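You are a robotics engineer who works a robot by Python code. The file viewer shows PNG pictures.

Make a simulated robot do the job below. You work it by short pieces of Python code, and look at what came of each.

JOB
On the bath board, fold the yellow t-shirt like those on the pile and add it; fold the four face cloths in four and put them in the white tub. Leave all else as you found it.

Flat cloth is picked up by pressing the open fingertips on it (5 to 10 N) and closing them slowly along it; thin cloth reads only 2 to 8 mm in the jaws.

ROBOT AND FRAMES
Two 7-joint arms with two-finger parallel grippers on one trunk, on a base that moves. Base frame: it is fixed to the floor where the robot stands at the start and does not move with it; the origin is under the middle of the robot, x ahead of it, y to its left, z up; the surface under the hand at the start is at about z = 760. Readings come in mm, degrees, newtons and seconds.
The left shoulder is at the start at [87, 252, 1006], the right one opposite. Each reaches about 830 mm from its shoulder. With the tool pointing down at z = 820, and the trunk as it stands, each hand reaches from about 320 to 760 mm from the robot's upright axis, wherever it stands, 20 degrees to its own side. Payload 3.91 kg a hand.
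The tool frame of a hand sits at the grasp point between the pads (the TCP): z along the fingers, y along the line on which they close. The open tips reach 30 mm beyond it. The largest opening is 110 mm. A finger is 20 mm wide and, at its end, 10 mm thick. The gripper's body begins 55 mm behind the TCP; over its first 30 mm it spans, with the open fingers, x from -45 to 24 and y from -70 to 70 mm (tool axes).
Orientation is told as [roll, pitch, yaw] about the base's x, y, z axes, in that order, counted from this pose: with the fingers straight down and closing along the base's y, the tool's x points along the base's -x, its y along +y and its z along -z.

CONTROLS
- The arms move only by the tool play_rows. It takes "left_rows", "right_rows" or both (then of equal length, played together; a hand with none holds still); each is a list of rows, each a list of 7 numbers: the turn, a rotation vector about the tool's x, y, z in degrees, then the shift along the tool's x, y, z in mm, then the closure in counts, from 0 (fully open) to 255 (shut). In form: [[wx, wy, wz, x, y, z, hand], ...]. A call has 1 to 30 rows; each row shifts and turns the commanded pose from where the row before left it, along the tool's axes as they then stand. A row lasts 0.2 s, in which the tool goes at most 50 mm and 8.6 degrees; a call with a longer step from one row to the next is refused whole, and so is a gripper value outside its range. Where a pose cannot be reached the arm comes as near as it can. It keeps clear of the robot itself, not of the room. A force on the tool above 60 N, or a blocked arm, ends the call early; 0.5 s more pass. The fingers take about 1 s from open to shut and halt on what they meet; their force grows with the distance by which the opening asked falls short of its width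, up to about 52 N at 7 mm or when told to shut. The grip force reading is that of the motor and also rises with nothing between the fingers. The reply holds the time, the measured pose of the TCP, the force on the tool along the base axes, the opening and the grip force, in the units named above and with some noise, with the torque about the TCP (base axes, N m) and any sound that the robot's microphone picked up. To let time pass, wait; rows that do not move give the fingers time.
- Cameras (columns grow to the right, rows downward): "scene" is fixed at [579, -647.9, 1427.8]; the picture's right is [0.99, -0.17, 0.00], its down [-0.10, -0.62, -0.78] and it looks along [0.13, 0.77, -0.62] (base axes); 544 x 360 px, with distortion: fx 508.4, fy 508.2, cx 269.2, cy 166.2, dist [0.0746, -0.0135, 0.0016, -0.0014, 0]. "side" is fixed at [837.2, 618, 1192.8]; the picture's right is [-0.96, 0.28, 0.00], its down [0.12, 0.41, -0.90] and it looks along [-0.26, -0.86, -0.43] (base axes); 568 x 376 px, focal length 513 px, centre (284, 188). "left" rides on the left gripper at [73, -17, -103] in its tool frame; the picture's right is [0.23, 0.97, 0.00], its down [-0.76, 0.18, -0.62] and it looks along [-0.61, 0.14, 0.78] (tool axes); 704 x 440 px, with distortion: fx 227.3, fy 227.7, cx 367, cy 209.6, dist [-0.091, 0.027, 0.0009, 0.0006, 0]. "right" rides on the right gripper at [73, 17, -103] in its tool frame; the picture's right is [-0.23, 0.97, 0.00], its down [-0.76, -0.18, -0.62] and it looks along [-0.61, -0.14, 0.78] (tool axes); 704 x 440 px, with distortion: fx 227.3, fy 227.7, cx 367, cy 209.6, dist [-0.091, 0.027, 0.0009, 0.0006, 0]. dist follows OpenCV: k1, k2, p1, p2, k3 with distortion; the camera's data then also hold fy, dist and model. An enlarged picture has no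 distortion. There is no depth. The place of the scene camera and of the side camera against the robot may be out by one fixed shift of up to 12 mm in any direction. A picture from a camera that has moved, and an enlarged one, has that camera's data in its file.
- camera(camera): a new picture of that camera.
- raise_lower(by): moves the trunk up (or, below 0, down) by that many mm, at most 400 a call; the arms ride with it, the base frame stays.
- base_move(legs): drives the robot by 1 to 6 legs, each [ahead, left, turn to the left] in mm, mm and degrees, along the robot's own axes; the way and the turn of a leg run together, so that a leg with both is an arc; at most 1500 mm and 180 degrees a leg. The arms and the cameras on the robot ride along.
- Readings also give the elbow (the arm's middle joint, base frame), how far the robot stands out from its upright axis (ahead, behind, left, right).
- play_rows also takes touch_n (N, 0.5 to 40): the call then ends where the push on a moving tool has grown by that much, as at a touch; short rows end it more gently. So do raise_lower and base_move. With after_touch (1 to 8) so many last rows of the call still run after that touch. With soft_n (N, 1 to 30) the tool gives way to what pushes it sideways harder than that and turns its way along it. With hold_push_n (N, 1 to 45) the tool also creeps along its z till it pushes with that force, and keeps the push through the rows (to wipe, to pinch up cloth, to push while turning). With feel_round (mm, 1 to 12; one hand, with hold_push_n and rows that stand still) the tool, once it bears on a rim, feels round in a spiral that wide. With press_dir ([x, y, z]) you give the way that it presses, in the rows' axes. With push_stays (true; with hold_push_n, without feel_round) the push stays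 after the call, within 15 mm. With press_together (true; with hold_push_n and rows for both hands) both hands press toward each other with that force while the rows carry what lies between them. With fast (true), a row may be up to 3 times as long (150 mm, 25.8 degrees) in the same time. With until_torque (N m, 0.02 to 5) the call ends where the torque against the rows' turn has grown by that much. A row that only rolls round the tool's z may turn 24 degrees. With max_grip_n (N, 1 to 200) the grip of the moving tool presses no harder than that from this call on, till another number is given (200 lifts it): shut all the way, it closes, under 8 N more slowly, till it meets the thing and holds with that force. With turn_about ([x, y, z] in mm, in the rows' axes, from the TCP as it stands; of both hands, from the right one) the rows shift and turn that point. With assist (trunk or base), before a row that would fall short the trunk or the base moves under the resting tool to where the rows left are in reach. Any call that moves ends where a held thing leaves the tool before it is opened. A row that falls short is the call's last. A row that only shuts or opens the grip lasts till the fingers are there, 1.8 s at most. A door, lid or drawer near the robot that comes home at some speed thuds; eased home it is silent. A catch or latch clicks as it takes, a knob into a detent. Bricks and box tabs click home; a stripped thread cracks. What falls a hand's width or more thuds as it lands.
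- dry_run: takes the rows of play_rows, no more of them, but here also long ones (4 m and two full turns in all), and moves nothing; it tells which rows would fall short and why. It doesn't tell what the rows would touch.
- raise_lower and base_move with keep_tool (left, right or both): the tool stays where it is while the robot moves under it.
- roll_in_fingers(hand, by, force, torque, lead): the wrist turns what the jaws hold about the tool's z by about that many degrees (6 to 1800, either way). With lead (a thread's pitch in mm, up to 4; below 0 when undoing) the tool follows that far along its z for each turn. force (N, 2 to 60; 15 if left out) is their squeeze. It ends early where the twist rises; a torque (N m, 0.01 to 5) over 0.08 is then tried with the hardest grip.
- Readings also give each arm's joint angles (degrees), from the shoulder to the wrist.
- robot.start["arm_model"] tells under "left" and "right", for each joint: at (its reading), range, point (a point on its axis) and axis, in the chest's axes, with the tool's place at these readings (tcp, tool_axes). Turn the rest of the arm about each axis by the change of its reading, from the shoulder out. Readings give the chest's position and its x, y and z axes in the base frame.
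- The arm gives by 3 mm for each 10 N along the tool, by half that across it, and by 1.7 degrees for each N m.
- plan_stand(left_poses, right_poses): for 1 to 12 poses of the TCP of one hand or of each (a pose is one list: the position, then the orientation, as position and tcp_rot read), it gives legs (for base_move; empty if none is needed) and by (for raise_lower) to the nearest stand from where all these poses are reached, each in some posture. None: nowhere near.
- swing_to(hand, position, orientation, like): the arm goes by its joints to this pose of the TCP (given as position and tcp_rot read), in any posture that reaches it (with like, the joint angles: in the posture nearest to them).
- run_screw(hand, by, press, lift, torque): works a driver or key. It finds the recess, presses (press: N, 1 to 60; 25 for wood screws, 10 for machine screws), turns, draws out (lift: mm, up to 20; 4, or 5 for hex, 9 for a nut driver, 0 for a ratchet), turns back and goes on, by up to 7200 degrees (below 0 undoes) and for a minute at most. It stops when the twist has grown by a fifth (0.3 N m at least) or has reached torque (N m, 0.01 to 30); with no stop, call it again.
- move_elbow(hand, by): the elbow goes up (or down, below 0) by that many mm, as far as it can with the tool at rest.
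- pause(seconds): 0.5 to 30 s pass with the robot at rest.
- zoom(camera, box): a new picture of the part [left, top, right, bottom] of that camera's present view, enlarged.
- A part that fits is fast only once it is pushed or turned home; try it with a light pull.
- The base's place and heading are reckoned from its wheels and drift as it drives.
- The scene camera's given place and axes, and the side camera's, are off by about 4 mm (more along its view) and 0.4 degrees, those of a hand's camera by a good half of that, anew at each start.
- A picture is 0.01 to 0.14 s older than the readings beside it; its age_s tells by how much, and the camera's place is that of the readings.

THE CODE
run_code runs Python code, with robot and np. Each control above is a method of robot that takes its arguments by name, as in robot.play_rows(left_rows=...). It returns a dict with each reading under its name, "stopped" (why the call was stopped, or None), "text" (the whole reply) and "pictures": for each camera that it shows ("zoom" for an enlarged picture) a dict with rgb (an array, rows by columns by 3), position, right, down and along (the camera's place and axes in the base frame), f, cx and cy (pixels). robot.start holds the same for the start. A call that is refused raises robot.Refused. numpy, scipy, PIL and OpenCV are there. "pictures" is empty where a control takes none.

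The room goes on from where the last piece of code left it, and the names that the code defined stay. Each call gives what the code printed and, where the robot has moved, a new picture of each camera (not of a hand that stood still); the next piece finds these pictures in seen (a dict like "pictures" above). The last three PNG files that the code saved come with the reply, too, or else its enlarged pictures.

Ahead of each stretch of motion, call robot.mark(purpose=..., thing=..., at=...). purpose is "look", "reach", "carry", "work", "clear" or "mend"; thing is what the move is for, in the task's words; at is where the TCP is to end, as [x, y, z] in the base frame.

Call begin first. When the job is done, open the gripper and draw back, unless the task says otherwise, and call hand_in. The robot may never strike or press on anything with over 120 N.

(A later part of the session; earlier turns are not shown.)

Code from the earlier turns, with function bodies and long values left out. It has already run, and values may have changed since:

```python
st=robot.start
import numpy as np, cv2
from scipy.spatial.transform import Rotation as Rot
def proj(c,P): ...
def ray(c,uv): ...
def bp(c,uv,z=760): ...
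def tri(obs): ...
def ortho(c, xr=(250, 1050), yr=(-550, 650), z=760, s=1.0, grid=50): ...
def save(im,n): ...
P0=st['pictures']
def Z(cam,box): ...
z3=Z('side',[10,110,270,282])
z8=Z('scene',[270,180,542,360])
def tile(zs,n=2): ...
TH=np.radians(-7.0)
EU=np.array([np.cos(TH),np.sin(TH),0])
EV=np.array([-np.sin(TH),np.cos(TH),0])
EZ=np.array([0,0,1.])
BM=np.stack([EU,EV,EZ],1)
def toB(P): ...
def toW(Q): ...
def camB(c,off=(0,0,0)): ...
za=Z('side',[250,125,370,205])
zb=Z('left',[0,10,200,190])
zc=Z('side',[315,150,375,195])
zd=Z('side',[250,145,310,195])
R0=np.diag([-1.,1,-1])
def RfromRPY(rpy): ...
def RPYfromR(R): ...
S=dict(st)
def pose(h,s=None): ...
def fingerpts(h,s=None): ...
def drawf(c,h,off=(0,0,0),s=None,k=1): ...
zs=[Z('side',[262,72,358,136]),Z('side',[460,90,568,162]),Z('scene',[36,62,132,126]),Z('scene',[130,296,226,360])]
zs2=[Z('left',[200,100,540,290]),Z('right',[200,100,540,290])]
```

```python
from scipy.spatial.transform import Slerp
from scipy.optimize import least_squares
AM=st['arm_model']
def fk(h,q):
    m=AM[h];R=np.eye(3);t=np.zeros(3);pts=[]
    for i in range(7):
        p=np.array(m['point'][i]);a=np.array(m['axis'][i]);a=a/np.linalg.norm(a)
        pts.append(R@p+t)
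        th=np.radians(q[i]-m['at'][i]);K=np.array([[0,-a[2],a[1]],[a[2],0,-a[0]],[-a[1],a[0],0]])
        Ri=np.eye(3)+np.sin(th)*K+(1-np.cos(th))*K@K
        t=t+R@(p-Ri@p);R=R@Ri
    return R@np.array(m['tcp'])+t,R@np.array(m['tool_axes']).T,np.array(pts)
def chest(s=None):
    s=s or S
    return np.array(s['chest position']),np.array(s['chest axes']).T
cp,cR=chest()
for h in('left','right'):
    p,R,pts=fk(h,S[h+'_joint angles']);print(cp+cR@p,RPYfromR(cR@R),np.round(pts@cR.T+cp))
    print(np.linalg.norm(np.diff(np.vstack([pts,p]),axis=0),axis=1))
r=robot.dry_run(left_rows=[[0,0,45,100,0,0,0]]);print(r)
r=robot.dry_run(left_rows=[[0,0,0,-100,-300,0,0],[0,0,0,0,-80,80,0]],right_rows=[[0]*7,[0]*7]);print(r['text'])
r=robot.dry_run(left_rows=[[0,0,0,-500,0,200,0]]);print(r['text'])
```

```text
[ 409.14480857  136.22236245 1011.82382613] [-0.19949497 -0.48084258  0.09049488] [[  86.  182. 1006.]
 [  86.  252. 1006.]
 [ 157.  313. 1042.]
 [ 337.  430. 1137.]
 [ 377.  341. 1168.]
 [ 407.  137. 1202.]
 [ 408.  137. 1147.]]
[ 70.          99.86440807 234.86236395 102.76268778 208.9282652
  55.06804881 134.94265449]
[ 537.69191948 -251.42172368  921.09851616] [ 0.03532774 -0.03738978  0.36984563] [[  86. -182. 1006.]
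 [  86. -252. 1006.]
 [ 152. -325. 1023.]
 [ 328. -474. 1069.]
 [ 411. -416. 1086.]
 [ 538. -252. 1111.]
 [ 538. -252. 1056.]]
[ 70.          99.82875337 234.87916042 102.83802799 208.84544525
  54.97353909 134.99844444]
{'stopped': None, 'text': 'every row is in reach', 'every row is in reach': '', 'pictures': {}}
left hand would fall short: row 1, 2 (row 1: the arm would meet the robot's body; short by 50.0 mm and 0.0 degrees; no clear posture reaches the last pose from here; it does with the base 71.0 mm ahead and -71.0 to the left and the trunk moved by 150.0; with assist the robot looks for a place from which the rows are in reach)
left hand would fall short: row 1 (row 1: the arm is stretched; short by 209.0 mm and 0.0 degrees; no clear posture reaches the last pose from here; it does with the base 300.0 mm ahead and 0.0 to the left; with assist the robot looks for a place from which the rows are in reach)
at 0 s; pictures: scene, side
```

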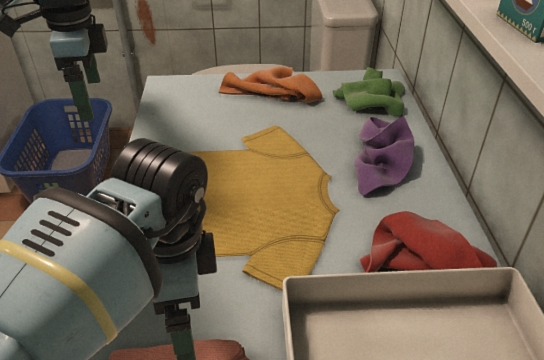

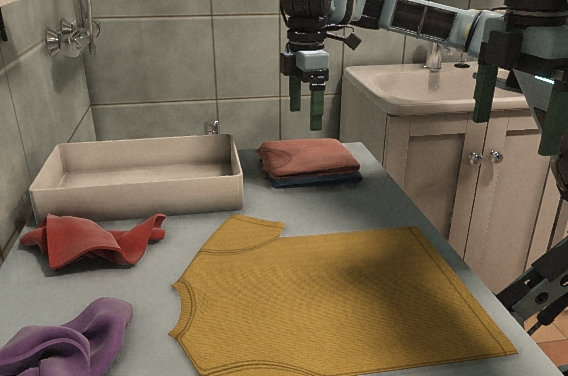

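```python
print(robot.dry_run(left_rows=[[0,0,90,-500,0,200,0]])['text'][:150])
def ori(yaw=0,tu=0,tv=0):
    return Rot.from_rotvec(np.radians([tv,-tu,0])).as_matrix()@Rot.from_euler('z',yaw,degrees=True).as_matrix()@R0
# OFF: correction, true board coords = told board coords + OFF[h]
OFF={'left':np.zeros(3),'right':np.zeros(3)}
def K(u,v,z,yaw=0,tu=0,tv=0,g=None): return dict(p=np.array([u,v,z],float),R=ori(yaw,tu,tv),g=g)
GAP={'left':110.,'right':110.}
def cur(h,s=None):
    p,R=pose(h,s);return dict(p=toB(p+30*R[:,2])+OFF[h],R=BM.T@R,g=GAP[h])
def tcpW(h,k):
    R=BM@k['R'];return toW(k['p']-OFF[h])-30*R[:,2],R
def cnt(g): return float(np.clip(255*(1-g/110),0,255))
def rows_from(h,ks,start=None,T=None):
    p,R=start if start is not None else pose(h);rows=[]
    for k in ks:
        p2,R2=tcpW(h,k)
        if T is not None: p2=T[0]@p2+T[1];R2=T[0]@R2
        w=Rot.from_matrix(R.T@R2).as_rotvec(degrees=True);d=R.T@(p2-p)
        rows.append([float(x) for x in list(w)+list(d)]+[cnt(k['g'] if k['g'] is not None else GAP[h])]);p,R=p2,R2
    return rows
def virt(u0,v0,alpha):
    # world->world map as if the base stood at board (u0,v0), heading alpha (deg, board frame)
    x,y,hd=S['robot x, y, heading'];b=toW([u0,v0,0])
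    Rz=Rot.from_euler('z',hd-(alpha-7),degrees=True).as_matrix()
    return Rz,np.array([x,y,0])-Rz@b
vc=165
def sidefold(sg):
    A=[K(672,vc+sg*200,860,sg*27),K(672,vc+sg*200,765,sg*27),K(672,vc+sg*150,835,sg*18,0,sg*5),K(672,vc+sg*85,860,0,0,sg*20),K(672,vc+sg*10,830,-sg*18,0,sg*35),K(672,vc-sg*25,775,-sg*27,-10,sg*40)]
    B=[K(445,vc+sg*125,860,sg*45),K(445,vc+sg*125,765,sg*45),K(445,vc+sg*112,795,sg*30,5,sg*5),K(445,vc+sg*85,805,0,12,sg*15),K(445,vc+sg*60,795,-sg*30,18,sg*25),K(445,vc+sg*45,775,-sg*45,20,sg*30)]
    return A,B
def dry(L=None,Rr=None,T=None):
    kw={}
    if L: kw['left_rows']=rows_from('left',L,T=T)
    if Rr: kw['right_rows']=rows_from('right',Rr,T=T)
    return robot.dry_run(**kw)['text']
for stand in((60,165,0),(20,165,0),(60,230,-20),(60,300,-35),(20,230,-20)):
    T=virt(*stand);print(stand)
    for sg in(1,-1):
        A,B=sidefold(sg)
        print('  ',sg,'Lsleeve',dry(A,B,T)[:260])
        if stand[2]==0: print('  ',sg,'Rsleeve',dry(B,A,T)[:260])
```

```text
left hand would fall short: row 1 (row 1: joint 7 at its end (1 is at the shoulder); short by 298.0 mm and 50.0 degrees; no clear posture reaches the 
(60, 165, 0)
   1 Lsleeve left hand would fall short: row 5, 6 (row 5: the arm would meet the robot's body; short by 33.0 mm and 9.0 degrees; no clear posture reaches the last pose from here; it does with the base 71.0 mm ahead and -71.0 to the left and the trunk moved by -150.0; with 
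   1 Rsleeve right hand would fall short: row 1, 2, 3, 4 (row 1: the arm would meet the robot's body; short by 123.0 mm and 7.0 degrees; another posture of the arm reaches the last pose; with assist the robot looks for a place from which the rows are in reach)
   -1 Lsleeve left hand would fall short: row 1, 2, 3, 4 (row 1: the arm would meet the robot's body; short by 120.0 mm and 8.0 degrees; another posture of the arm reaches the last pose; with assist the robot looks for a place from which the rows are in reach)
   -1 Rsleeve right hand would fall short: row 5, 6 (row 5: the arm would meet the robot's body; short by 37.0 mm and 10.0 degrees; no clear posture reaches the last pose from here; it does with the base 141.0 mm ahead and 141.0 to the left; with assist the robot looks for 
(20, 165, 0)
   1 Lsleeve left hand would fall short: row 5, 6 (row 5: the arm would meet the robot's body; short by 65.0 mm and 17.0 degrees; no clear posture reaches the last pose from here; it does with the base 141.0 mm ahead and -141.0 to the left; with assist the robot looks for 
   1 Rsleeve right hand would fall short: row 1, 2, 3, 4 (row 1: the arm would meet the robot's body; short by 146.0 mm and 8.0 degrees; another posture of the arm reaches the last pose; with assist the robot looks for a place from which the rows are in reach)
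   -1 Lsleeve left hand would fall short: row 1, 2, 3, 4 (row 1: the arm would meet the robot's body; short by 142.0 mm and 9.0 degrees; another posture of the arm reaches the last pose; with assist the robot looks for a place from which the rows are in reach)
   -1 Rsleeve right hand would fall short: row 5, 6 (row 5: the arm would meet the robot's body; short by 69.0 mm and 19.0 degrees; no clear posture reaches the last pose from here; it does with the base 141.0 mm ahead and 141.0 to the left; with assist the robot looks for 
(60, 230, -20)
   1 Lsleeve left hand would fall short: row 6 (row 6: the arm would meet the robot's body; short by 13.0 mm and 3.0 degrees; no clear posture reaches the last pose from here; it does with the base 100.0 mm ahead and 0.0 to the left; it does with the tool turned by [-7.0, 
   -1 Lsleeve left hand would fall short: row 1, 2 (row 1: the arm would meet the robot's body; short by 24.0 mm and 0.0 degrees; another posture of the arm reaches the last pose; with assist the robot looks for a place from which the rows are in reach)
(60, 300, -35)
   1 Lsleeve right hand would fall short: row 1, 2, 3 (row 1: the arm would meet the robot's body; short by 79.0 mm and 12.0 degrees; another posture of the arm reaches the last pose; with assist the robot looks for a place from which the rows are in reach)
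   -1 Lsleeve every row is in reach
(20, 230, -20)
   1 Lsleeve left hand would fall short: row 6 (row 6: joint 6 at its end (1 is at the shoulder); short by 45.0 mm and 11.0 degrees; no clear posture reaches the last pose from here; it does with the base 100.0 mm ahead and 0.0 to the left; it does with the tool turned by 
   -1 Lsleeve left hand would fall short: row 1, 2, 3 (row 1: the arm would meet the robot's body; short by 49.0 mm and 1.0 degrees; another posture of the arm reaches the last pose; with assist the robot looks for a place from which the rows are in reach)
at 0 s; pictures: scene, side
```

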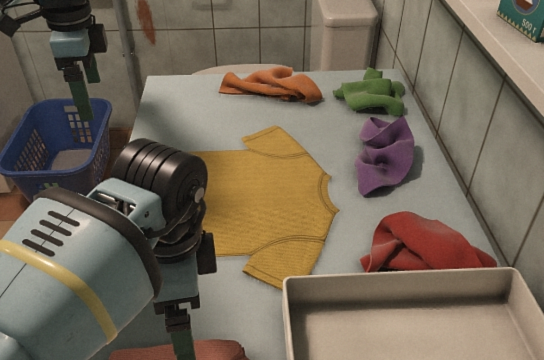

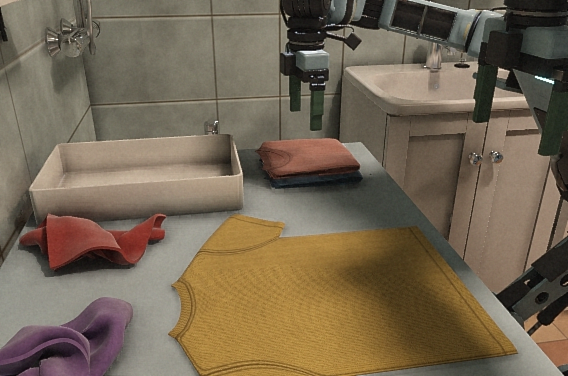

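```python
print(robot.dry_run(left_rows=[[0,0,-60,-500,0,200,0]])['text'][:150])
import re
def short(t):
    return ' | '.join(re.findall(r'(\w+ hand would fall short: row [\d, ]+\(row \d+: [^;]*; short by [\d.]+ mm and [\d.]+ degrees)',t)) or t[:60]
def sidefold(sg):
    t=25 if sg>0 else 40
    A=[K(672,vc+sg*200,860,sg*27),K(672,vc+sg*200,765,sg*27),K(672,vc+sg*150,835,sg*18,0,sg*5),K(672,vc+sg*85,860,0,0,sg*t*.5),K(672,vc+sg*10,830,-sg*18,0,sg*t*.8),K(672,vc-sg*25,775,-sg*27,0,sg*t)]
    B=[K(445,vc+sg*125,860,sg*45),K(445,vc+sg*125,765,sg*45),K(445,vc+sg*112,795,sg*30,5,sg*5),K(445,vc+sg*85,805,0,12,sg*15),K(445,vc+sg*60,795,-sg*30,18,sg*25),K(445,vc+sg*45,775,-sg*45,20,sg*30)]
    return A,B
for stand in((60,230,-20),(60,230,-25),(60,200,-25),(60,200,-30),(60,170,-30),(60,230,-30),(60,170,-35),(60,200,-35),(60,140,-35),(60,170,-42)):
    T=virt(*stand);print(stand)
    for sg in(1,-1):
        A,B=sidefold(sg)
        print('  ',sg,short(dry(A,B,T)))
```

```text
left hand would fall short: row 1 (row 1: the arm is stretched; short by 209.0 mm and 23.0 degrees; no clear posture reaches the last pose from here; 
(60, 230, -20)
   1 right hand would fall short: row 1, 2 (row 1: the arm would meet the robot's body; short by 48.0 mm and 7.0 degrees
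   -1 left hand would fall short: row 1, 2 (row 1: the arm would meet the robot's body; short by 24.0 mm and 0.0 degrees
(60, 230, -25)
   1 right hand would fall short: row 1, 2, 3 (row 1: the arm would meet the robot's body; short by 81.0 mm and 11.0 degrees
   -1 every row is in reach
(60, 200, -25)
   1 right hand would fall short: row 1, 2, 3, 4 (row 1: the arm would meet the robot's body; short by 112.0 mm and 15.0 degrees
   -1 right hand would fall short: row 6 (row 6: the arm would meet the robot's body; short by 23.0 mm and 13.0 degrees
(60, 200, -30)
   1 right hand would fall short: row 1, 2, 3, 4 (row 1: the arm would meet the robot's body; short by 145.0 mm and 19.0 degrees
   -1 right hand would fall short: row 5, 6 (row 5: the arm would meet the robot's body; short by 11.0 mm and 11.0 degrees
(60, 170, -30)
   1 right hand would fall short: row 1, 2, 3, 4, 5 (row 1: the arm would meet the robot's body; short by 175.0 mm and 21.0 degrees
   -1 right hand would fall short: row 5, 6 (row 5: the arm would meet the robot's body; short by 26.0 mm and 26.0 degrees
(60, 230, -30)
   1 right hand would fall short: row 1, 2, 3, 4 (row 1: the arm would meet the robot's body; short by 115.0 mm and 16.0 degrees
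   -1 right hand would fall short: row 6 (row 6: the arm would meet the robot's body; short by 22.0 mm and 13.0 degrees
(60, 170, -35)
   1 right hand would fall short: row 1, 2, 3, 4, 5 (row 1: the arm would meet the robot's body; short by 205.0 mm and 26.0 degrees
   -1 right hand would fall short: row 4, 5, 6 (row 4: the arm would meet the robot's body; short by 11.0 mm and 11.0 degrees
(60, 200, -35)
   1 right hand would fall short: row 1, 2, 3, 4, 5 (row 1: the arm would meet the robot's body; short by 175.0 mm and 22.0 degrees
   -1 right hand would fall short: row 5, 6 (row 5: the arm would meet the robot's body; short by 26.0 mm and 26.0 degrees
(60, 140, -35)
   1 right hand would fall short: row 1, 2, 3, 4, 5, 6 (row 1: the arm would meet the robot's body; short by 234.0 mm and 28.0 degrees
   -1 right hand would fall short: row 4, 5, 6 (row 4: the arm would meet the robot's body; short by 28.0 mm and 27.0 degrees
(60, 170, -42)
   1 right hand would fall short: row 1, 2, 3, 4, 5, 6 (row 1: the arm would meet the robot's body; short by 245.0 mm and 31.0 degrees
   -1 right hand would fall short: row 1, 3, 4, 5, 6 (row 1: the arm would meet the robot's body; short by 22.0 mm and 0.0 degrees
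at 0 s; pictures: scene, side
```

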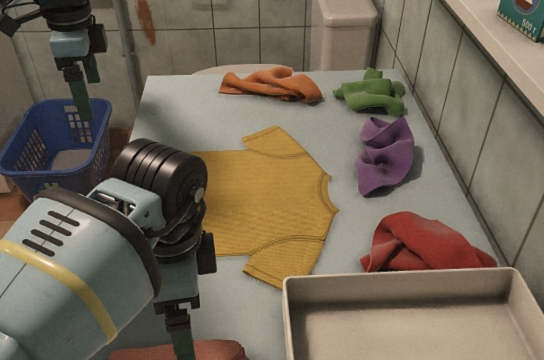

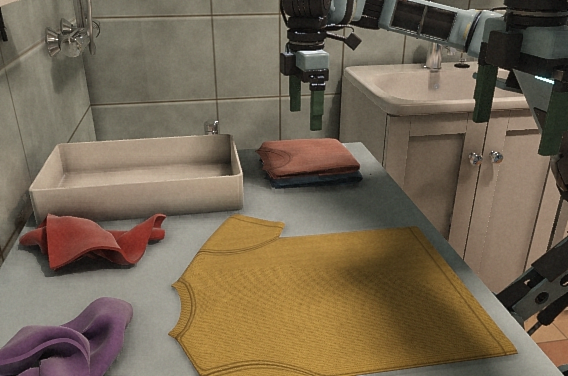

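```python
for stand in((60,280,-18),(60,280,-22),(60,320,-22),(60,320,-26),(60,350,-26),(60,350,-30),(60,380,-32),(30,320,-24),(30,350,-28)):
    T=virt(*stand);print(stand)
    for sg in(1,-1):
        A,B=sidefold(sg)
        print('  ',sg,short(dry(A,B,T)))
```

```text
(60, 280, -18)
   1 every row is in reach
   -1 left hand would fall short: row 1, 2, 3 (row 1: the arm would meet the robot's body; short by 86.0 mm and 2.0 degrees
(60, 280, -22)
   1 right hand would fall short: row 1 (row 1: the arm would meet the robot's body; short by 12.0 mm and 2.0 degrees
   -1 left hand would fall short: row 1, 2, 3 (row 1: the arm would meet the robot's body; short by 57.0 mm and 1.0 degrees
(60, 320, -22)
   1 left hand would fall short: row 6 (row 6: the arm would meet the robot's body; short by 13.0 mm and 2.0 degrees
   -1 left hand would fall short: row 1, 2, 3 (row 1: the arm would meet the robot's body; short by 96.0 mm and 2.0 degrees
(60, 320, -26)
   1 every row is in reach
   -1 left hand would fall short: row 1, 2, 3 (row 1: the arm would meet the robot's body; short by 67.0 mm and 0.0 degrees
(60, 350, -26)
   1 left hand would fall short: row 6 (row 6: the arm would meet the robot's body; short by 15.0 mm and 2.0 degrees
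   -1 left hand would fall short: row 1, 2, 3 (row 1: the arm would meet the robot's body; short by 96.0 mm and 0.0 degrees
(60, 350, -30)
   1 every row is in reach
   -1 left hand would fall short: row 1, 2, 3 (row 1: the arm is stretched; short by 69.0 mm and 0.0 degrees
(60, 380, -32)
   1 left hand would fall short: row 6 (row 6: the arm is stretched; short by 5.0 mm and 1.0 degrees
   -1 left hand would fall short: row 1, 2, 3 (row 1: the arm is stretched; short by 84.0 mm and 1.0 degrees
(30, 320, -24)
   1 left hand would fall short: row 6 (row 6: the arm is stretched; short by 27.0 mm and 4.0 degrees
   -1 left hand would fall short: row 1, 2, 3, 4 (row 1: the arm would meet the robot's body; short by 97.0 mm and 0.0 degrees
(30, 350, -28)
   1 left hand would fall short: row 6 (row 6: the arm is stretched; short by 31.0 mm and 5.0 degrees
   -1 left hand would fall short: row 1, 2, 3, 4 (row 1: the arm is stretched; short by 98.0 mm and 0.0 degrees
at 0 s; pictures: scene, side
```

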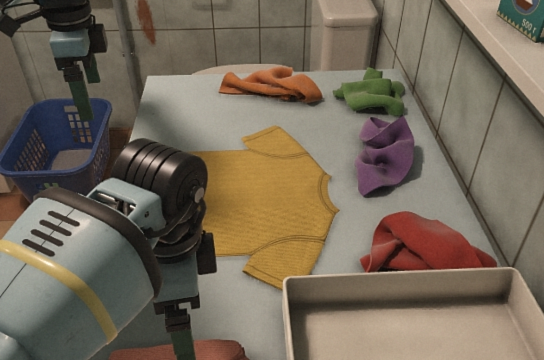

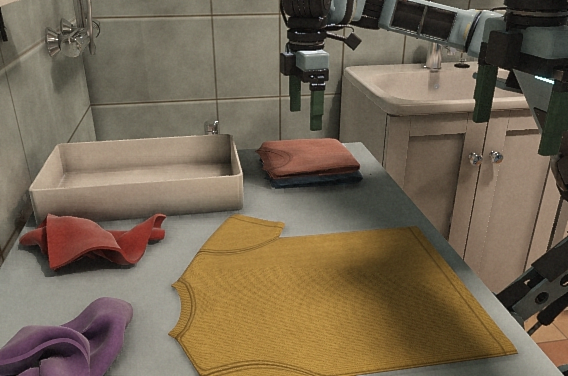

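```python
CO={'scene':np.array([0,8.,0]),'side':np.array([0,8.,0])}
def cb(c,name=None): return camB(c,CO.get(name,(0,0,0)))
a=cb(z8,'scene');b=cb(z3,'side')
print(tri([(a,(34,196)),(b,(505,141))]),tri([(a,(485,175)),(b,(46,172))]))
# collar tips and sleeve in both fixed cameras
zs=cb(Z('scene',[230,110,370,300]),'scene');zt=cb(Z('side',[160,200,400,376]),'side')
save(np.hstack([ortho(zs,(580,850),(-120,420),z=764,s=1.3),ortho(zt,(580,850),(-120,420),z=764,s=1.3)]),'a.png')
# reach map for the left hand, tool vertical, robot frame
T=virt(0,0,0)
park=K(350,-450,950)
for u in(320,400,480,560,640,700,740):
    line=''
    for v in(-200,-150,-100,-50,0,50,150,250,350,450,550):
        t=dry([K(450,250,900),K(u,v,800),K(u,v,765)],[park]*3,T)
        line+=' ok ' if t.startswith('every') else (' b  ' if 'body' in t else ' s  ' if 'stretched' in t else ' j  ')
    print(u,line)
```

```text
(array([696.6588639 , -84.35413211, 833.52673171]), [2.311049658414536, 2.311049658414508]) (array([1034.8138248 ,  -81.56464427,  835.04268609]), [0.5992260631053702, 0.5992260631051436])
320  b   j   j   j   j   j   j   j   j   j   j  
400  b   j   j   j   j   j   j   j   j   j   j  
480  b   j   j   j   j   j   j   j   j   j   j  
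560  b   b   j   j   j   j   j   j   j   j   j  
640  b   b   b   j   j   j   j   j   j   j   j  
700  b   b   b   s   s   s   j   j   j   j   j  
740  b   b   b   s   s   s   s   j   j   j   j
at 0 s; pictures: scene, side, a.png
```

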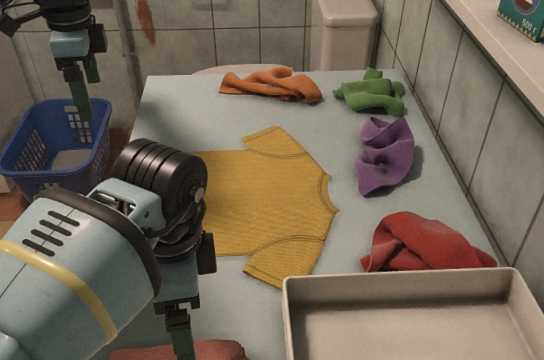

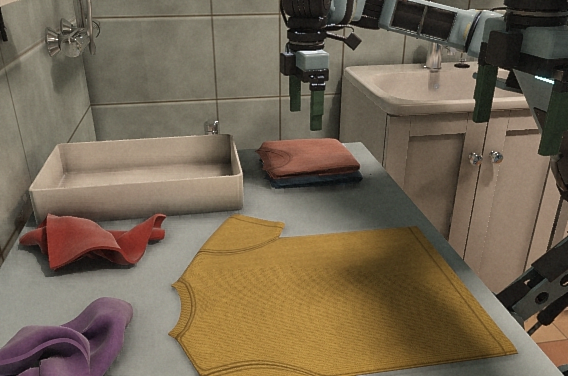

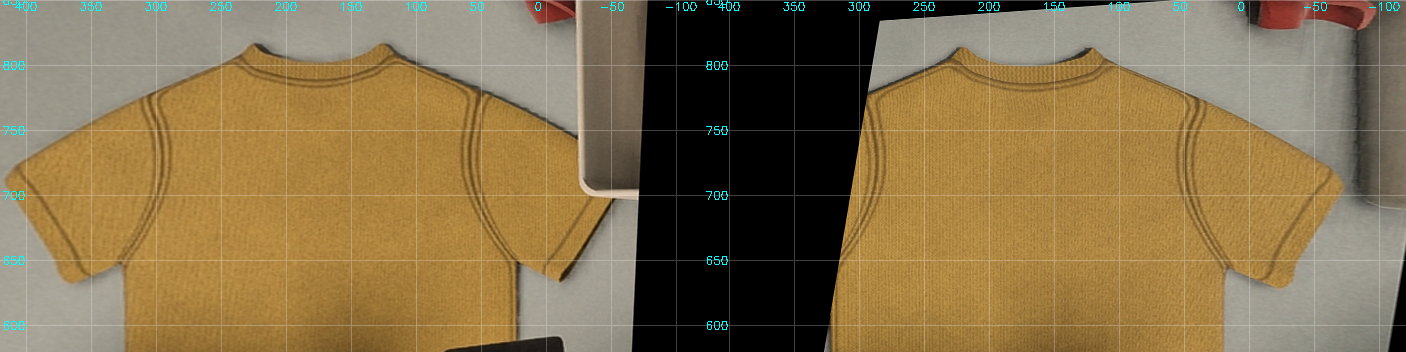

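```python
from scipy.interpolate import PchipInterpolator
LOG=[]
def upd(r):
    for k,v in r.items():
        if k not in('pictures',): S[k]=v
    return r
def stat():
    o=[]
    for h in('left','right'):
        c=cur(h);z=c['R'][:,2]
        o.append('%s tip %s z-axis %s gap %.1f gf %.1f F %s q %s'%(h[0],np.round(c['p'],1),np.round(z,2),S[h+'_finger_gap'],S[h+'_gripper_force'],S[h+'_wrist_force'],np.round(S[h+'_joint angles']).astype(int).tolist()))
    print('t',S['time'],'stopped',S['stopped']);print('\n'.join(o))
def mark(purpose,thing,k,h='left'):
    p=tcpW(h,k)[0] if isinstance(k,dict) else k
    robot.mark(purpose=purpose,thing=thing,at=[float(round(x,1)) for x in p])
def dense(k0,ks,n=24):
    ks=[k0]+[dict(k) for k in ks]
    for i in range(1,len(ks)):
        if ks[i]['g'] is None: ks[i]['g']=ks[i-1]['g']
    t=np.arange(len(ks));tt=np.linspace(0,len(ks)-1,(len(ks)-1)*n+1)
    return t,ks,tt
def mkpath(keys,speed=180,ang=36,ease=True,starts=None):
    # keys: {hand:[K...]} of equal length
    f={};n=None
    for h,ks in keys.items():
        t,kk,tt=dense(starts[h] if starts else cur(h),ks)
        P=np.array([k['p'] for k in kk])
        f[h]=(PchipInterpolator(t,P,axis=0),Slerp(t,Rot.from_matrix([k['R'] for k in kk])),[k['g'] for k in kk],t)
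    dt=np.zeros(len(tt)-1)
    for h,(fp,fr,g,t) in f.items():
        Rr=fr(tt);P=fp(tt);C=P-30*Rr.as_matrix()[:,:,2]
        d=np.maximum(np.linalg.norm(np.diff(P,axis=0),axis=1),np.linalg.norm(np.diff(C,axis=0),axis=1))
        a=np.degrees((Rr[:-1].inv()*Rr[1:]).magnitude())
        dg=np.abs(np.diff(np.interp(tt,t,g)))
        dt=np.maximum.reduce([dt,d/speed,a/ang,dg/100.])
    ct=np.concatenate([[0],np.cumsum(dt+1e-6)]);N=max(1,int(np.ceil(ct[-1]/0.2+(1 if ease else 0))))
    w=np.ones(N)
    if ease and N>=3: w[0]=w[-1]=0.5
    s=np.interp(np.cumsum(w)/w.sum()*ct[-1],ct,tt);s=np.clip(s,0,tt[-1])
    return {h:[dict(p=fp(x),R=fr(x).as_matrix(),g=float(np.interp(x,t,g))) for x in s] for h,(fp,fr,g,t) in f.items()}
def play(path,check=True,**kw):
    N=len(next(iter(path.values())));nc=int(np.ceil(N/30));per=int(np.ceil(N/nc))
    allrows={h:rows_from(h,ks) for h,ks in path.items()}
    if check:
        st_=max(1,int(np.ceil(N/28)));idx=sorted(set(list(range(st_-1,N,st_))+[N-1]))
        t=robot.dry_run(**{h+'_rows':rows_from(h,[ks[i] for i in idx]) for h,ks in path.items()})['text']
        if not t.startswith('every'): raise RuntimeError('DRY: '+t[:700])
    for i in range(0,N,per):
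        r=upd(robot.play_rows(**{h+'_rows':rows[i:i+per] for h,rows in allrows.items()},**kw))
        for h,ks in path.items(): GAP[h]=ks[min(i+per,N)-1]['g']
        if r['stopped']: print('STOPPED',r['stopped']);break
    return r
def go(L=None,R=None,speed=180,ang=36,ease=True,check=True,**kw):
    keys={}
    if L: keys['left']=L
    if R: keys['right']=R
    return play(mkpath(keys,speed,ang,ease),check,**kw)
def stand():
    x,y,hd=S['robot x, y, heading'];b=toB([x,y,0]);return b[0],b[1],hd+7
def drive(u0,v0,alpha,**kw):
    u,v,a=stand();th=np.radians(alpha-a);ar=np.radians(a)
    d=np.array([[np.cos(ar),np.sin(ar)],[-np.sin(ar),np.cos(ar)]])@np.array([u0-u,v0-v])
    V=np.eye(2) if abs(th)<1e-3 else np.array([[np.sin(th),-(1-np.cos(th))],[1-np.cos(th),np.sin(th)]])/th
    l=np.linalg.solve(V,d)
    r=upd(robot.base_move(legs=[[float(l[0]),float(l[1]),float(alpha-a)]],**kw));print('stand',np.round(stand(),1),r['stopped']);return r
vc=172
gR=K(680,-24,830,-29,g=45);gL=K(445,49,830,-45,g=45)
mark('reach','yellow t-shirt',gR,'right')
drive(60,57,18);stat()
print(dry([gL],[gR]))
```

```text
stand [56.2 57.1 17.6] None
t 1.5 stopped None
l tip [405.2 310.4 981.5] z-axis [ 0.01 -0.   -1.  ] gap 110.0 gf 0.1 F [-0.1, 0.4, 0.0] q [152, 37, -85, 115, -61, 99, -99]
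r tip [646.  -20.1 891.5] z-axis [ 0.  0. -1.] gap 110.0 gf 0.0 F [-0.1, 0.2, 0.1] q [140, 47, -92, 99, 101, -97, 52]
every row is in reach
at 1 s; pictures: scene, right, left, side
```

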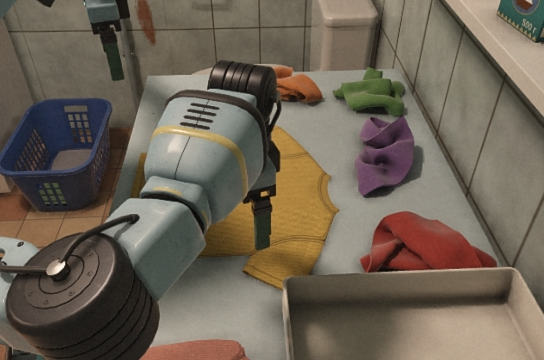

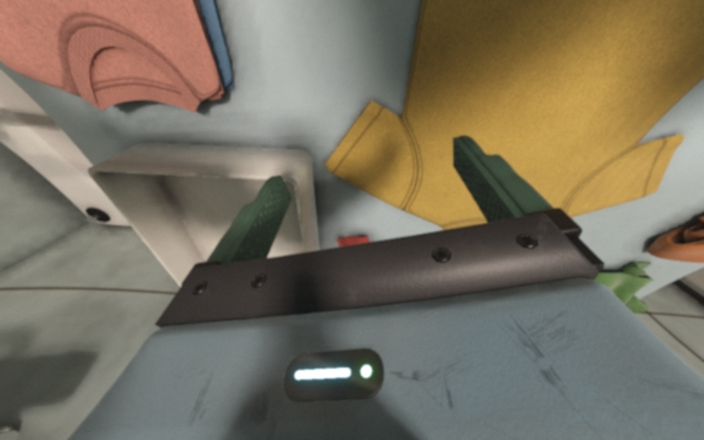

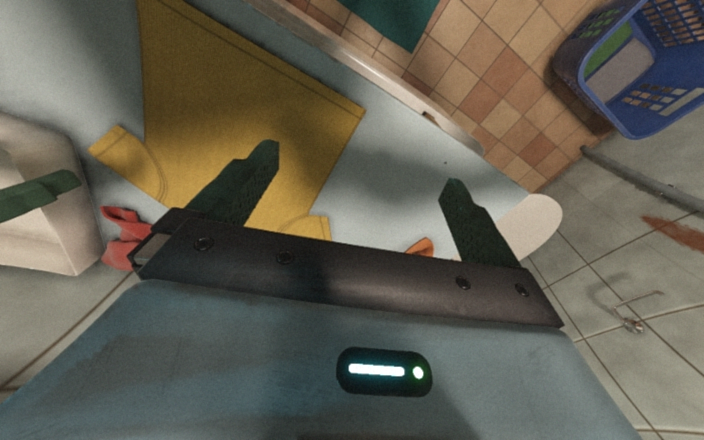

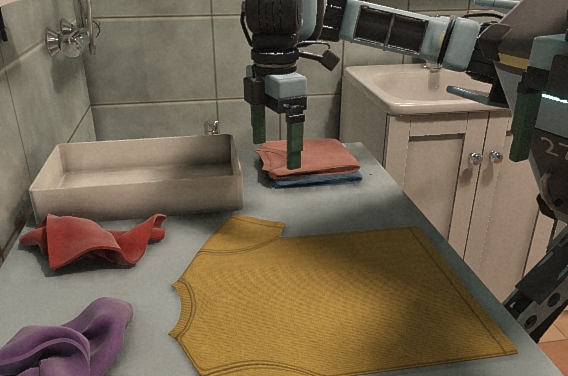

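```python
gR=K(680,-24,812,-29,g=45);gL=K(445,49,812,-45,g=45)
mark('reach','yellow t-shirt',gR,'right')
go(L=[gL],R=[gR],speed=220,ang=40);stat()
def pic(n): 
    c=robot.camera(camera=n)['pictures'][n]
    c=camB(c,CO[n] if n in CO else OFF[n]);return c
def orthoh(h,ctr,z=764,half=80,s=3.2,grid=20,c=None):
    c=c or pic(h)
    im=ortho(c,(ctr[0]-half,ctr[0]+half),(ctr[1]-half,ctr[1]+half),z=z,s=s,grid=grid)
    if h in GAP:
        for F in fingerpts(h):
            Q=toB(F[:4])+OFF[h];px=np.stack([(ctr[1]+half-Q[:,1])*s,(ctr[0]+half-Q[:,0])*s],1)
            cv2.polylines(im,[np.round(px).astype(np.int32)],True,(255,0,0),1)
    return im
save(np.hstack([orthoh('left',(445,49)),orthoh('right',(675,-24))]),'a.png')
```

```text
t 3.7 stopped None
l tip [445.1  48.7 811.7] z-axis [ 0.  0. -1.] gap 45.0 gf 0.1 F [-0.1, 0.0, -0.1] q [134, -7, -93, 97, -82, 85, -139]
r tip [680.1 -24.3 811.7] z-axis [-0. -0. -1.] gap 45.0 gf 0.0 F [0.1, -0.1, -0.1] q [134, 46, -98, 93, 96, -88, 94]
at 4 s; pictures: scene, right, left, side, a.png
```

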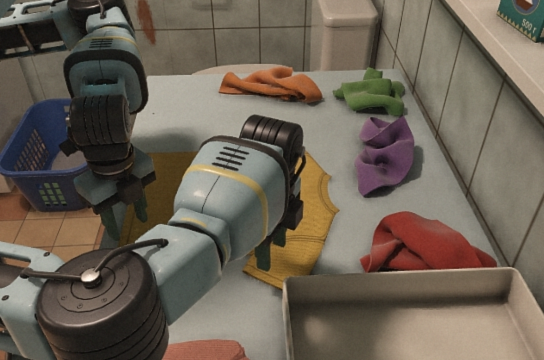

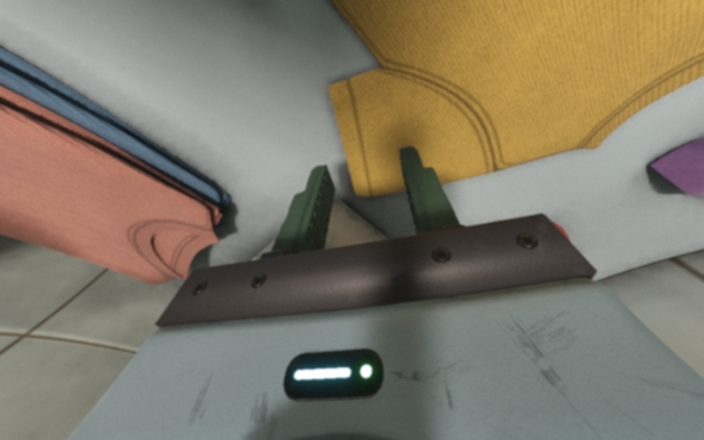

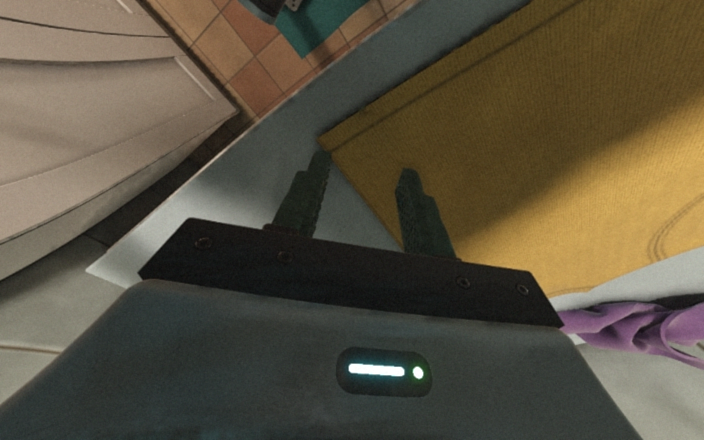

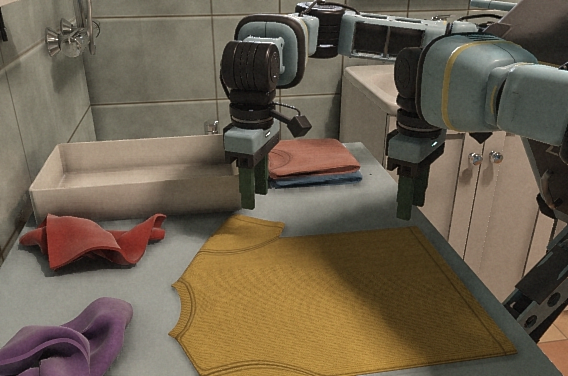

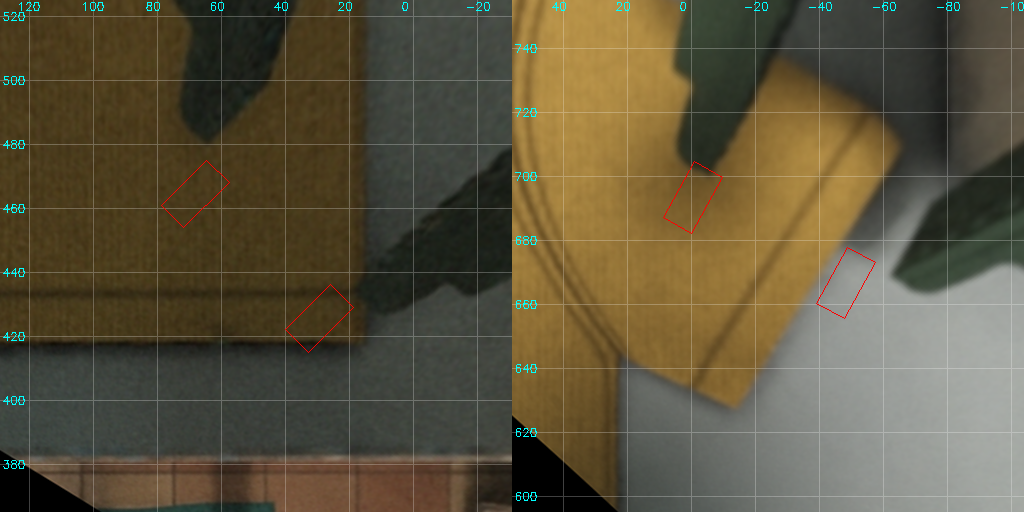

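```python
def press(hands,n=7,rows=5):
    r=upd(robot.play_rows(**{h+'_rows':[[0,0,0,0,0,0,cnt(GAP[h])]]*rows for h in hands},hold_push_n=n));return r
def pinch(spec,n=7,step=5.5,hold=2):
    # spec: {hand: direction (board u,v) in which the hand moves while closing, times share of half the gap}
    N=int(np.ceil(max(GAP[h] for h in spec)/step));kw={}
    for h,d in spec.items():
        g0=GAP[h];R=pose(h)[1];sh=R.T@toW([d[0],d[1],0])*g0/2/N;rows=[]
        for i in range(1,N+1):
            rows.append([0,0,0]+[float(x) for x in sh]+[cnt(g0*(1-i/N))])
        kw[h+'_rows']=rows+[[0,0,0,0,0,0,255]]*hold;GAP[h]=0.
    return upd(robot.play_rows(**kw,**({'hold_push_n':n} if n else {})))
kR=K(686,-13,768,-31,g=45);kL=K(444,41,768,-45,g=40)
mark('reach','yellow t-shirt',kR,'right')
go(L=[K(444,41,785,-45,g=40),kL],R=[K(686,-13,785,-31,g=45),kR],speed=100)
r=press(['left','right']);stat()
r=pinch({'left':(.707,.707),'right':(.515,.857)});print(r['text']);stat()
save(tile([Z('left',[260,90,480,228]),Z('right',[260,90,480,228]),Z('side',[200,170,320,250]),Z('side',[360,180,480,260])]),'a.png')
```

```text
t 6.8 stopped None
l tip [443.3  40.9 765.8] z-axis [-0.  0. -1.] gap 38.0 gf 1.0 F [0.4, 0.1, 7.4] q [130, -9, -97, 96, -86, 82, -138]
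r tip [685.7 -12.4 765. ] z-axis [ 0.  0. -1.] gap 45.0 gf 0.1 F [-0.1, -1.0, 7.3] q [128, 44, -98, 91, 92, -84, 95]
time: 9.4
left_position: [459.8, -1.7, 796.1]
left_tcp_rot: [0.1, 0.0, -52.0]
left_wrist_force: [-1.2, -1.3, 6.4]
left_mean force: [-1.27, -1.62, 7.18]
left_ft_torque: [-0.01, 0.01, 0.0]
left_finger_gap: 3.0
left_gripper_force: 6.8
left_joint angles: [129.4, -7.2, -97.1, 94.8, -86.6, 82.1, -141.2]
left_elbow: [434.9, 303.0, 1026.0]
right_position: [692.0, -78.9, 795.3]
right_tcp_rot: [0.2, 0.0, -38.1]
right_wrist_force: [-1.6, -1.6, 7.7]
right_mean force: [-1.53, -1.47, 7.47]
right_ft_torque: [-0.05, 0.06, 0.0]
right_finger_gap: 4.6
right_gripper_force: 12.5
right_joint angles: [127.8, 39.8, -97.5, 86.1, 92.2, -84.1, 94.9]
right_elbow: [500.0, -319.0, 1015.0]
left joints allow a turn about the tool's z of: [30.0, -310.0]
right joints allow a turn about the tool's z of: [70.0, -260.0]
trunk travel left (down, up): [-265.0, 249.0]
robot x, y, heading: [63.0, 49.9, 10.6]
stands out: [650.0, 320.0, 310.0, 520.0]
chest position: [131.0, 61.6, 1018.7]
chest axes: [[0.8021, 0.1513, -0.5778], [-0.1854, 0.9827, -0.0001], [0.5677, 0.1072, 0.8162]]
t 9.4 stopped None
l tip [456.6  54.4 766.1] z-axis [ 0.  0. -1.] gap 3.0 gf 6.8 F [-1.2, -1.3, 6.4] q [129, -7, -97, 95, -87, 82, -141]
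r tip [696.5   6.1 765.3] z-axis [ 0.  0. -1.] gap 4.6 gf 12.5 F [-1.6, -1.6, 7.7] q [128, 40, -98, 86, 92, -84, 95]
at 9 s; pictures: scene, right, left, side, a.png
```

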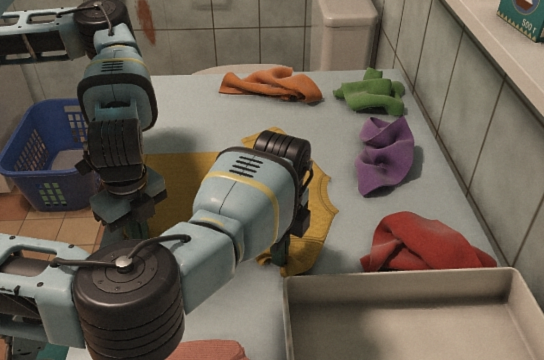

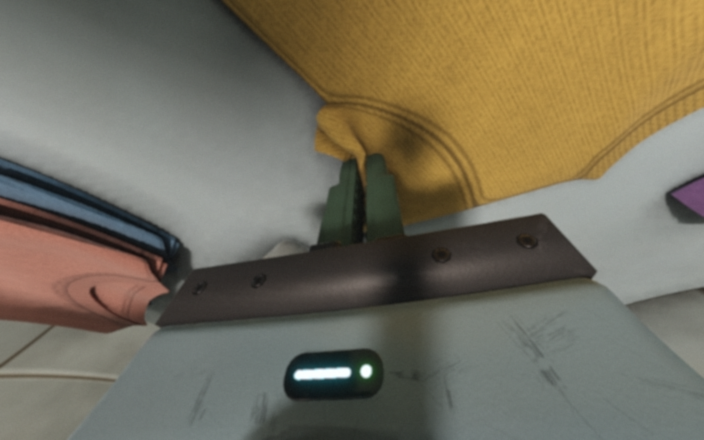

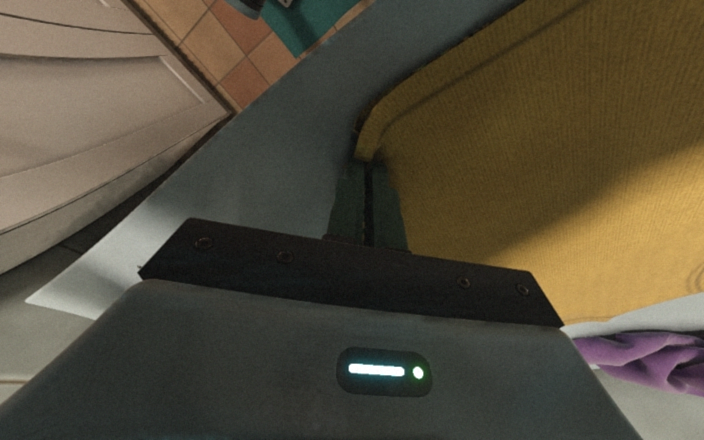

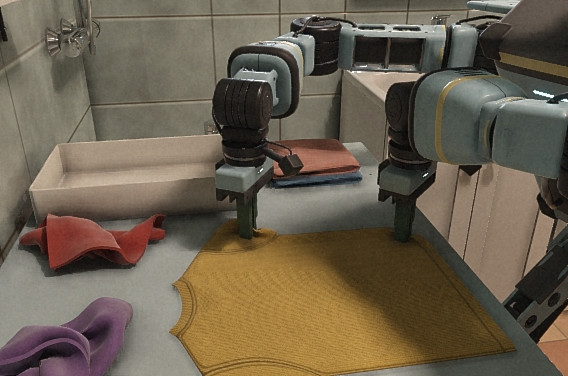

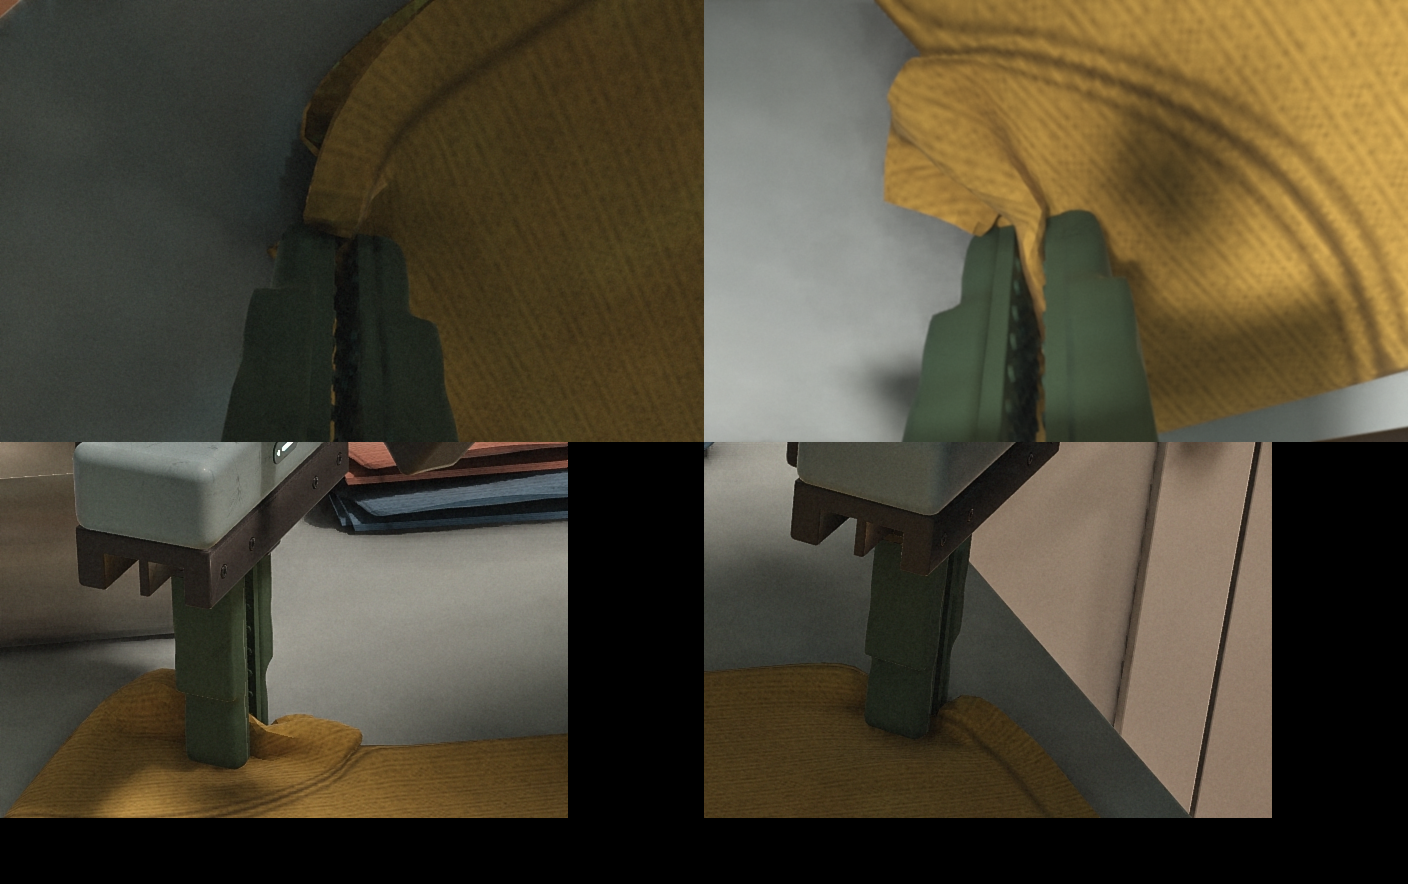

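```python
A=[K(696,18,800,-24,0,-3),K(696,48,828,-14,0,-10),K(696,89,842,0,0,-20)]
B=[K(456,58,778,-34,3,-3),K(456,67,789,-18,7,-9),K(456,81,795,0,11,-15)]
A2=[K(696,128,830,14,0,-30),K(696,155,805,24,0,-37),K(696,168,780,29,0,-40)]
B2=[K(456,93,792,18,15,-22),K(456,101,786,34,18,-28),K(456,105,779,45,20,-32)]
print(dry(B+B2,A+A2))
mark('work','yellow t-shirt',A2[-1],'right')
go(L=B,R=A,speed=110,ang=35);stat()
save(tile([Z('side',[160,130,460,328]),Z('scene',[120,120,360,278])]),'a.png')
```

```text
right hand would fall short: row 5, 6 (row 5: the arm is stretched; short by 19.0 mm and 6.0 degrees; no clear posture reaches the last pose from here; it does with the base 100.0 mm ahead and 0.0 to the left; it does with the tool turned by [28.0, -10.0, 5.0] degrees about the base axes; with assist the robot looks for a place from which the rows are in reach)
t 11.5 stopped None
l tip [456.8  81.5 792.2] z-axis [ 0.19 -0.26 -0.95] gap 2.8 gf 5.6 F [-0.4, -0.3, 0.2] q [128, 9, -93, 114, -100, 71, -90]
r tip [696.3  89.5 839.2] z-axis [-0.   -0.34 -0.94] gap 4.6 gf 12.9 F [0.0, -0.3, -0.3] q [134, 13, -99, 62, 92, -106, 64]
at 12 s; pictures: scene, right, left, side, a.png
```

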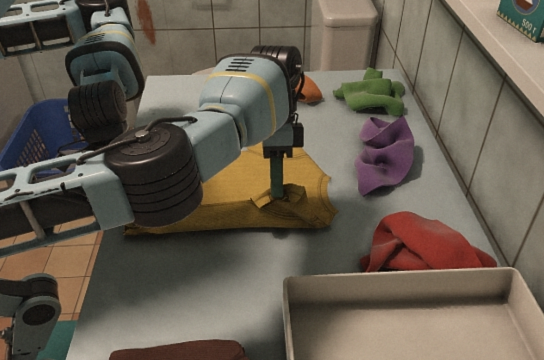

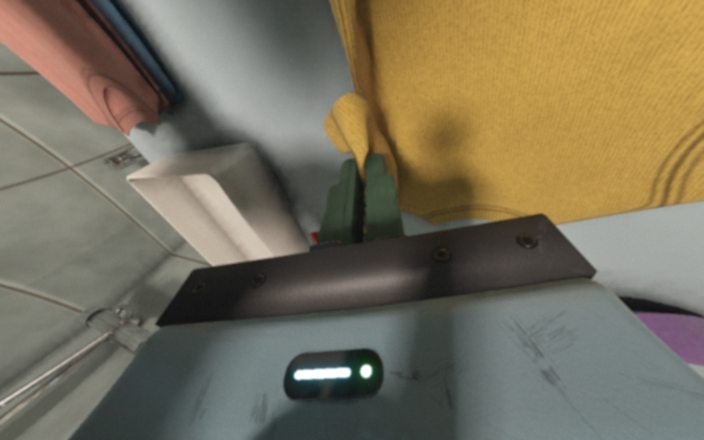

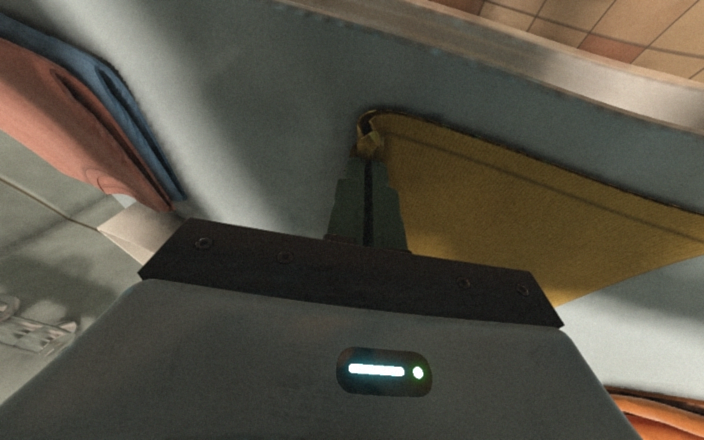

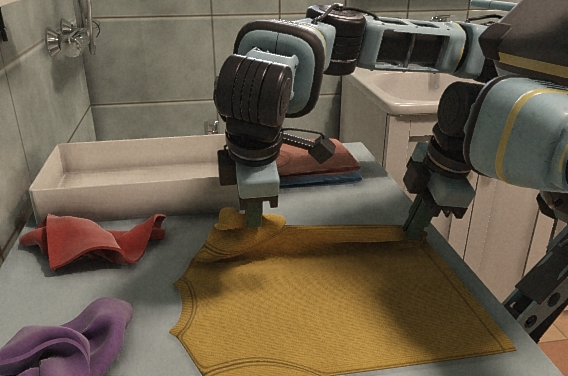

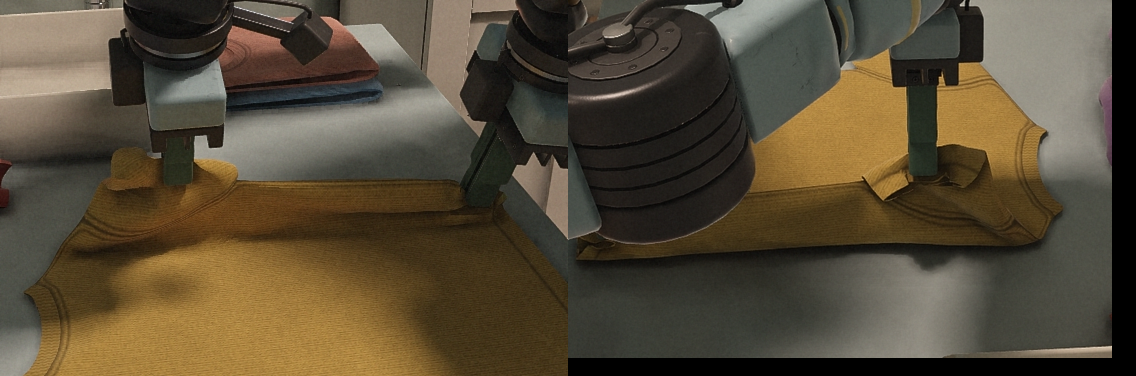

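```python
A2=[K(696,128,830,12,3,-24),K(696,155,806,20,6,-26),K(696,168,782,24,8,-27)]
B2=[K(456,93,792,18,15,-22),K(456,102,788,32,18,-28),K(456,107,782,40,20,-32)]
go(L=B2,R=A2,speed=100,ang=35);stat()
def zc(n,box): return cb(Z(n,box),n)
def zfor(n,ctr,half,zr=(760,800)):
    # zoom of a fixed camera round a board point
    c=cb(P0[n],n);h=np.broadcast_to(half,2)
    Q=np.array([[ctr[0]+a*h[0],ctr[1]+b*h[1],z] for a in(-1,1) for b in(-1,1) for z in zr]);uv=proj(c,Q)
    H,W=c['rgb'].shape[:2];lo=np.maximum(uv.min(0),0);hi=np.minimum(uv.max(0),[W,H])
    return zc(n,[lo[0],lo[1],hi[0],hi[1]])
def both(ur,vr,z=766,s=1.2,cams=('scene','side'),grid=50):
    ctr=((ur[0]+ur[1])/2,(vr[0]+vr[1])/2);half=((ur[1]-ur[0])/2,(vr[1]-vr[0])/2)
    return np.hstack([ortho(zfor(n,ctr,half) if n in CO else pic(n),ur,vr,z=z,s=s,grid=grid) for n in cams])
save(tile([Z('side',[160,130,460,328]),Z('scene',[120,120,360,278]),Z('left',[260,60,480,198]),Z('right',[260,60,480,198])]),'a.png')
save(both((380,850),(0,430)),'b.png')
```

```text
t 13.7 stopped None
l tip [456.3 107.  781.9] z-axis [ 0.32 -0.52 -0.79] gap 2.6 gf 5.1 F [-0.1, -0.3, 0.3] q [115, 25, -89, 126, -118, 59, -51]
r tip [695.7 168.1 782.2] z-axis [ 0.14 -0.45 -0.88] gap 4.4 gf 13.1 F [-0.1, -0.6, 0.0] q [128, -6, -106, 42, 85, -102, 40]
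at 14 s; pictures: scene, right, left, side, a.png, b.png
```

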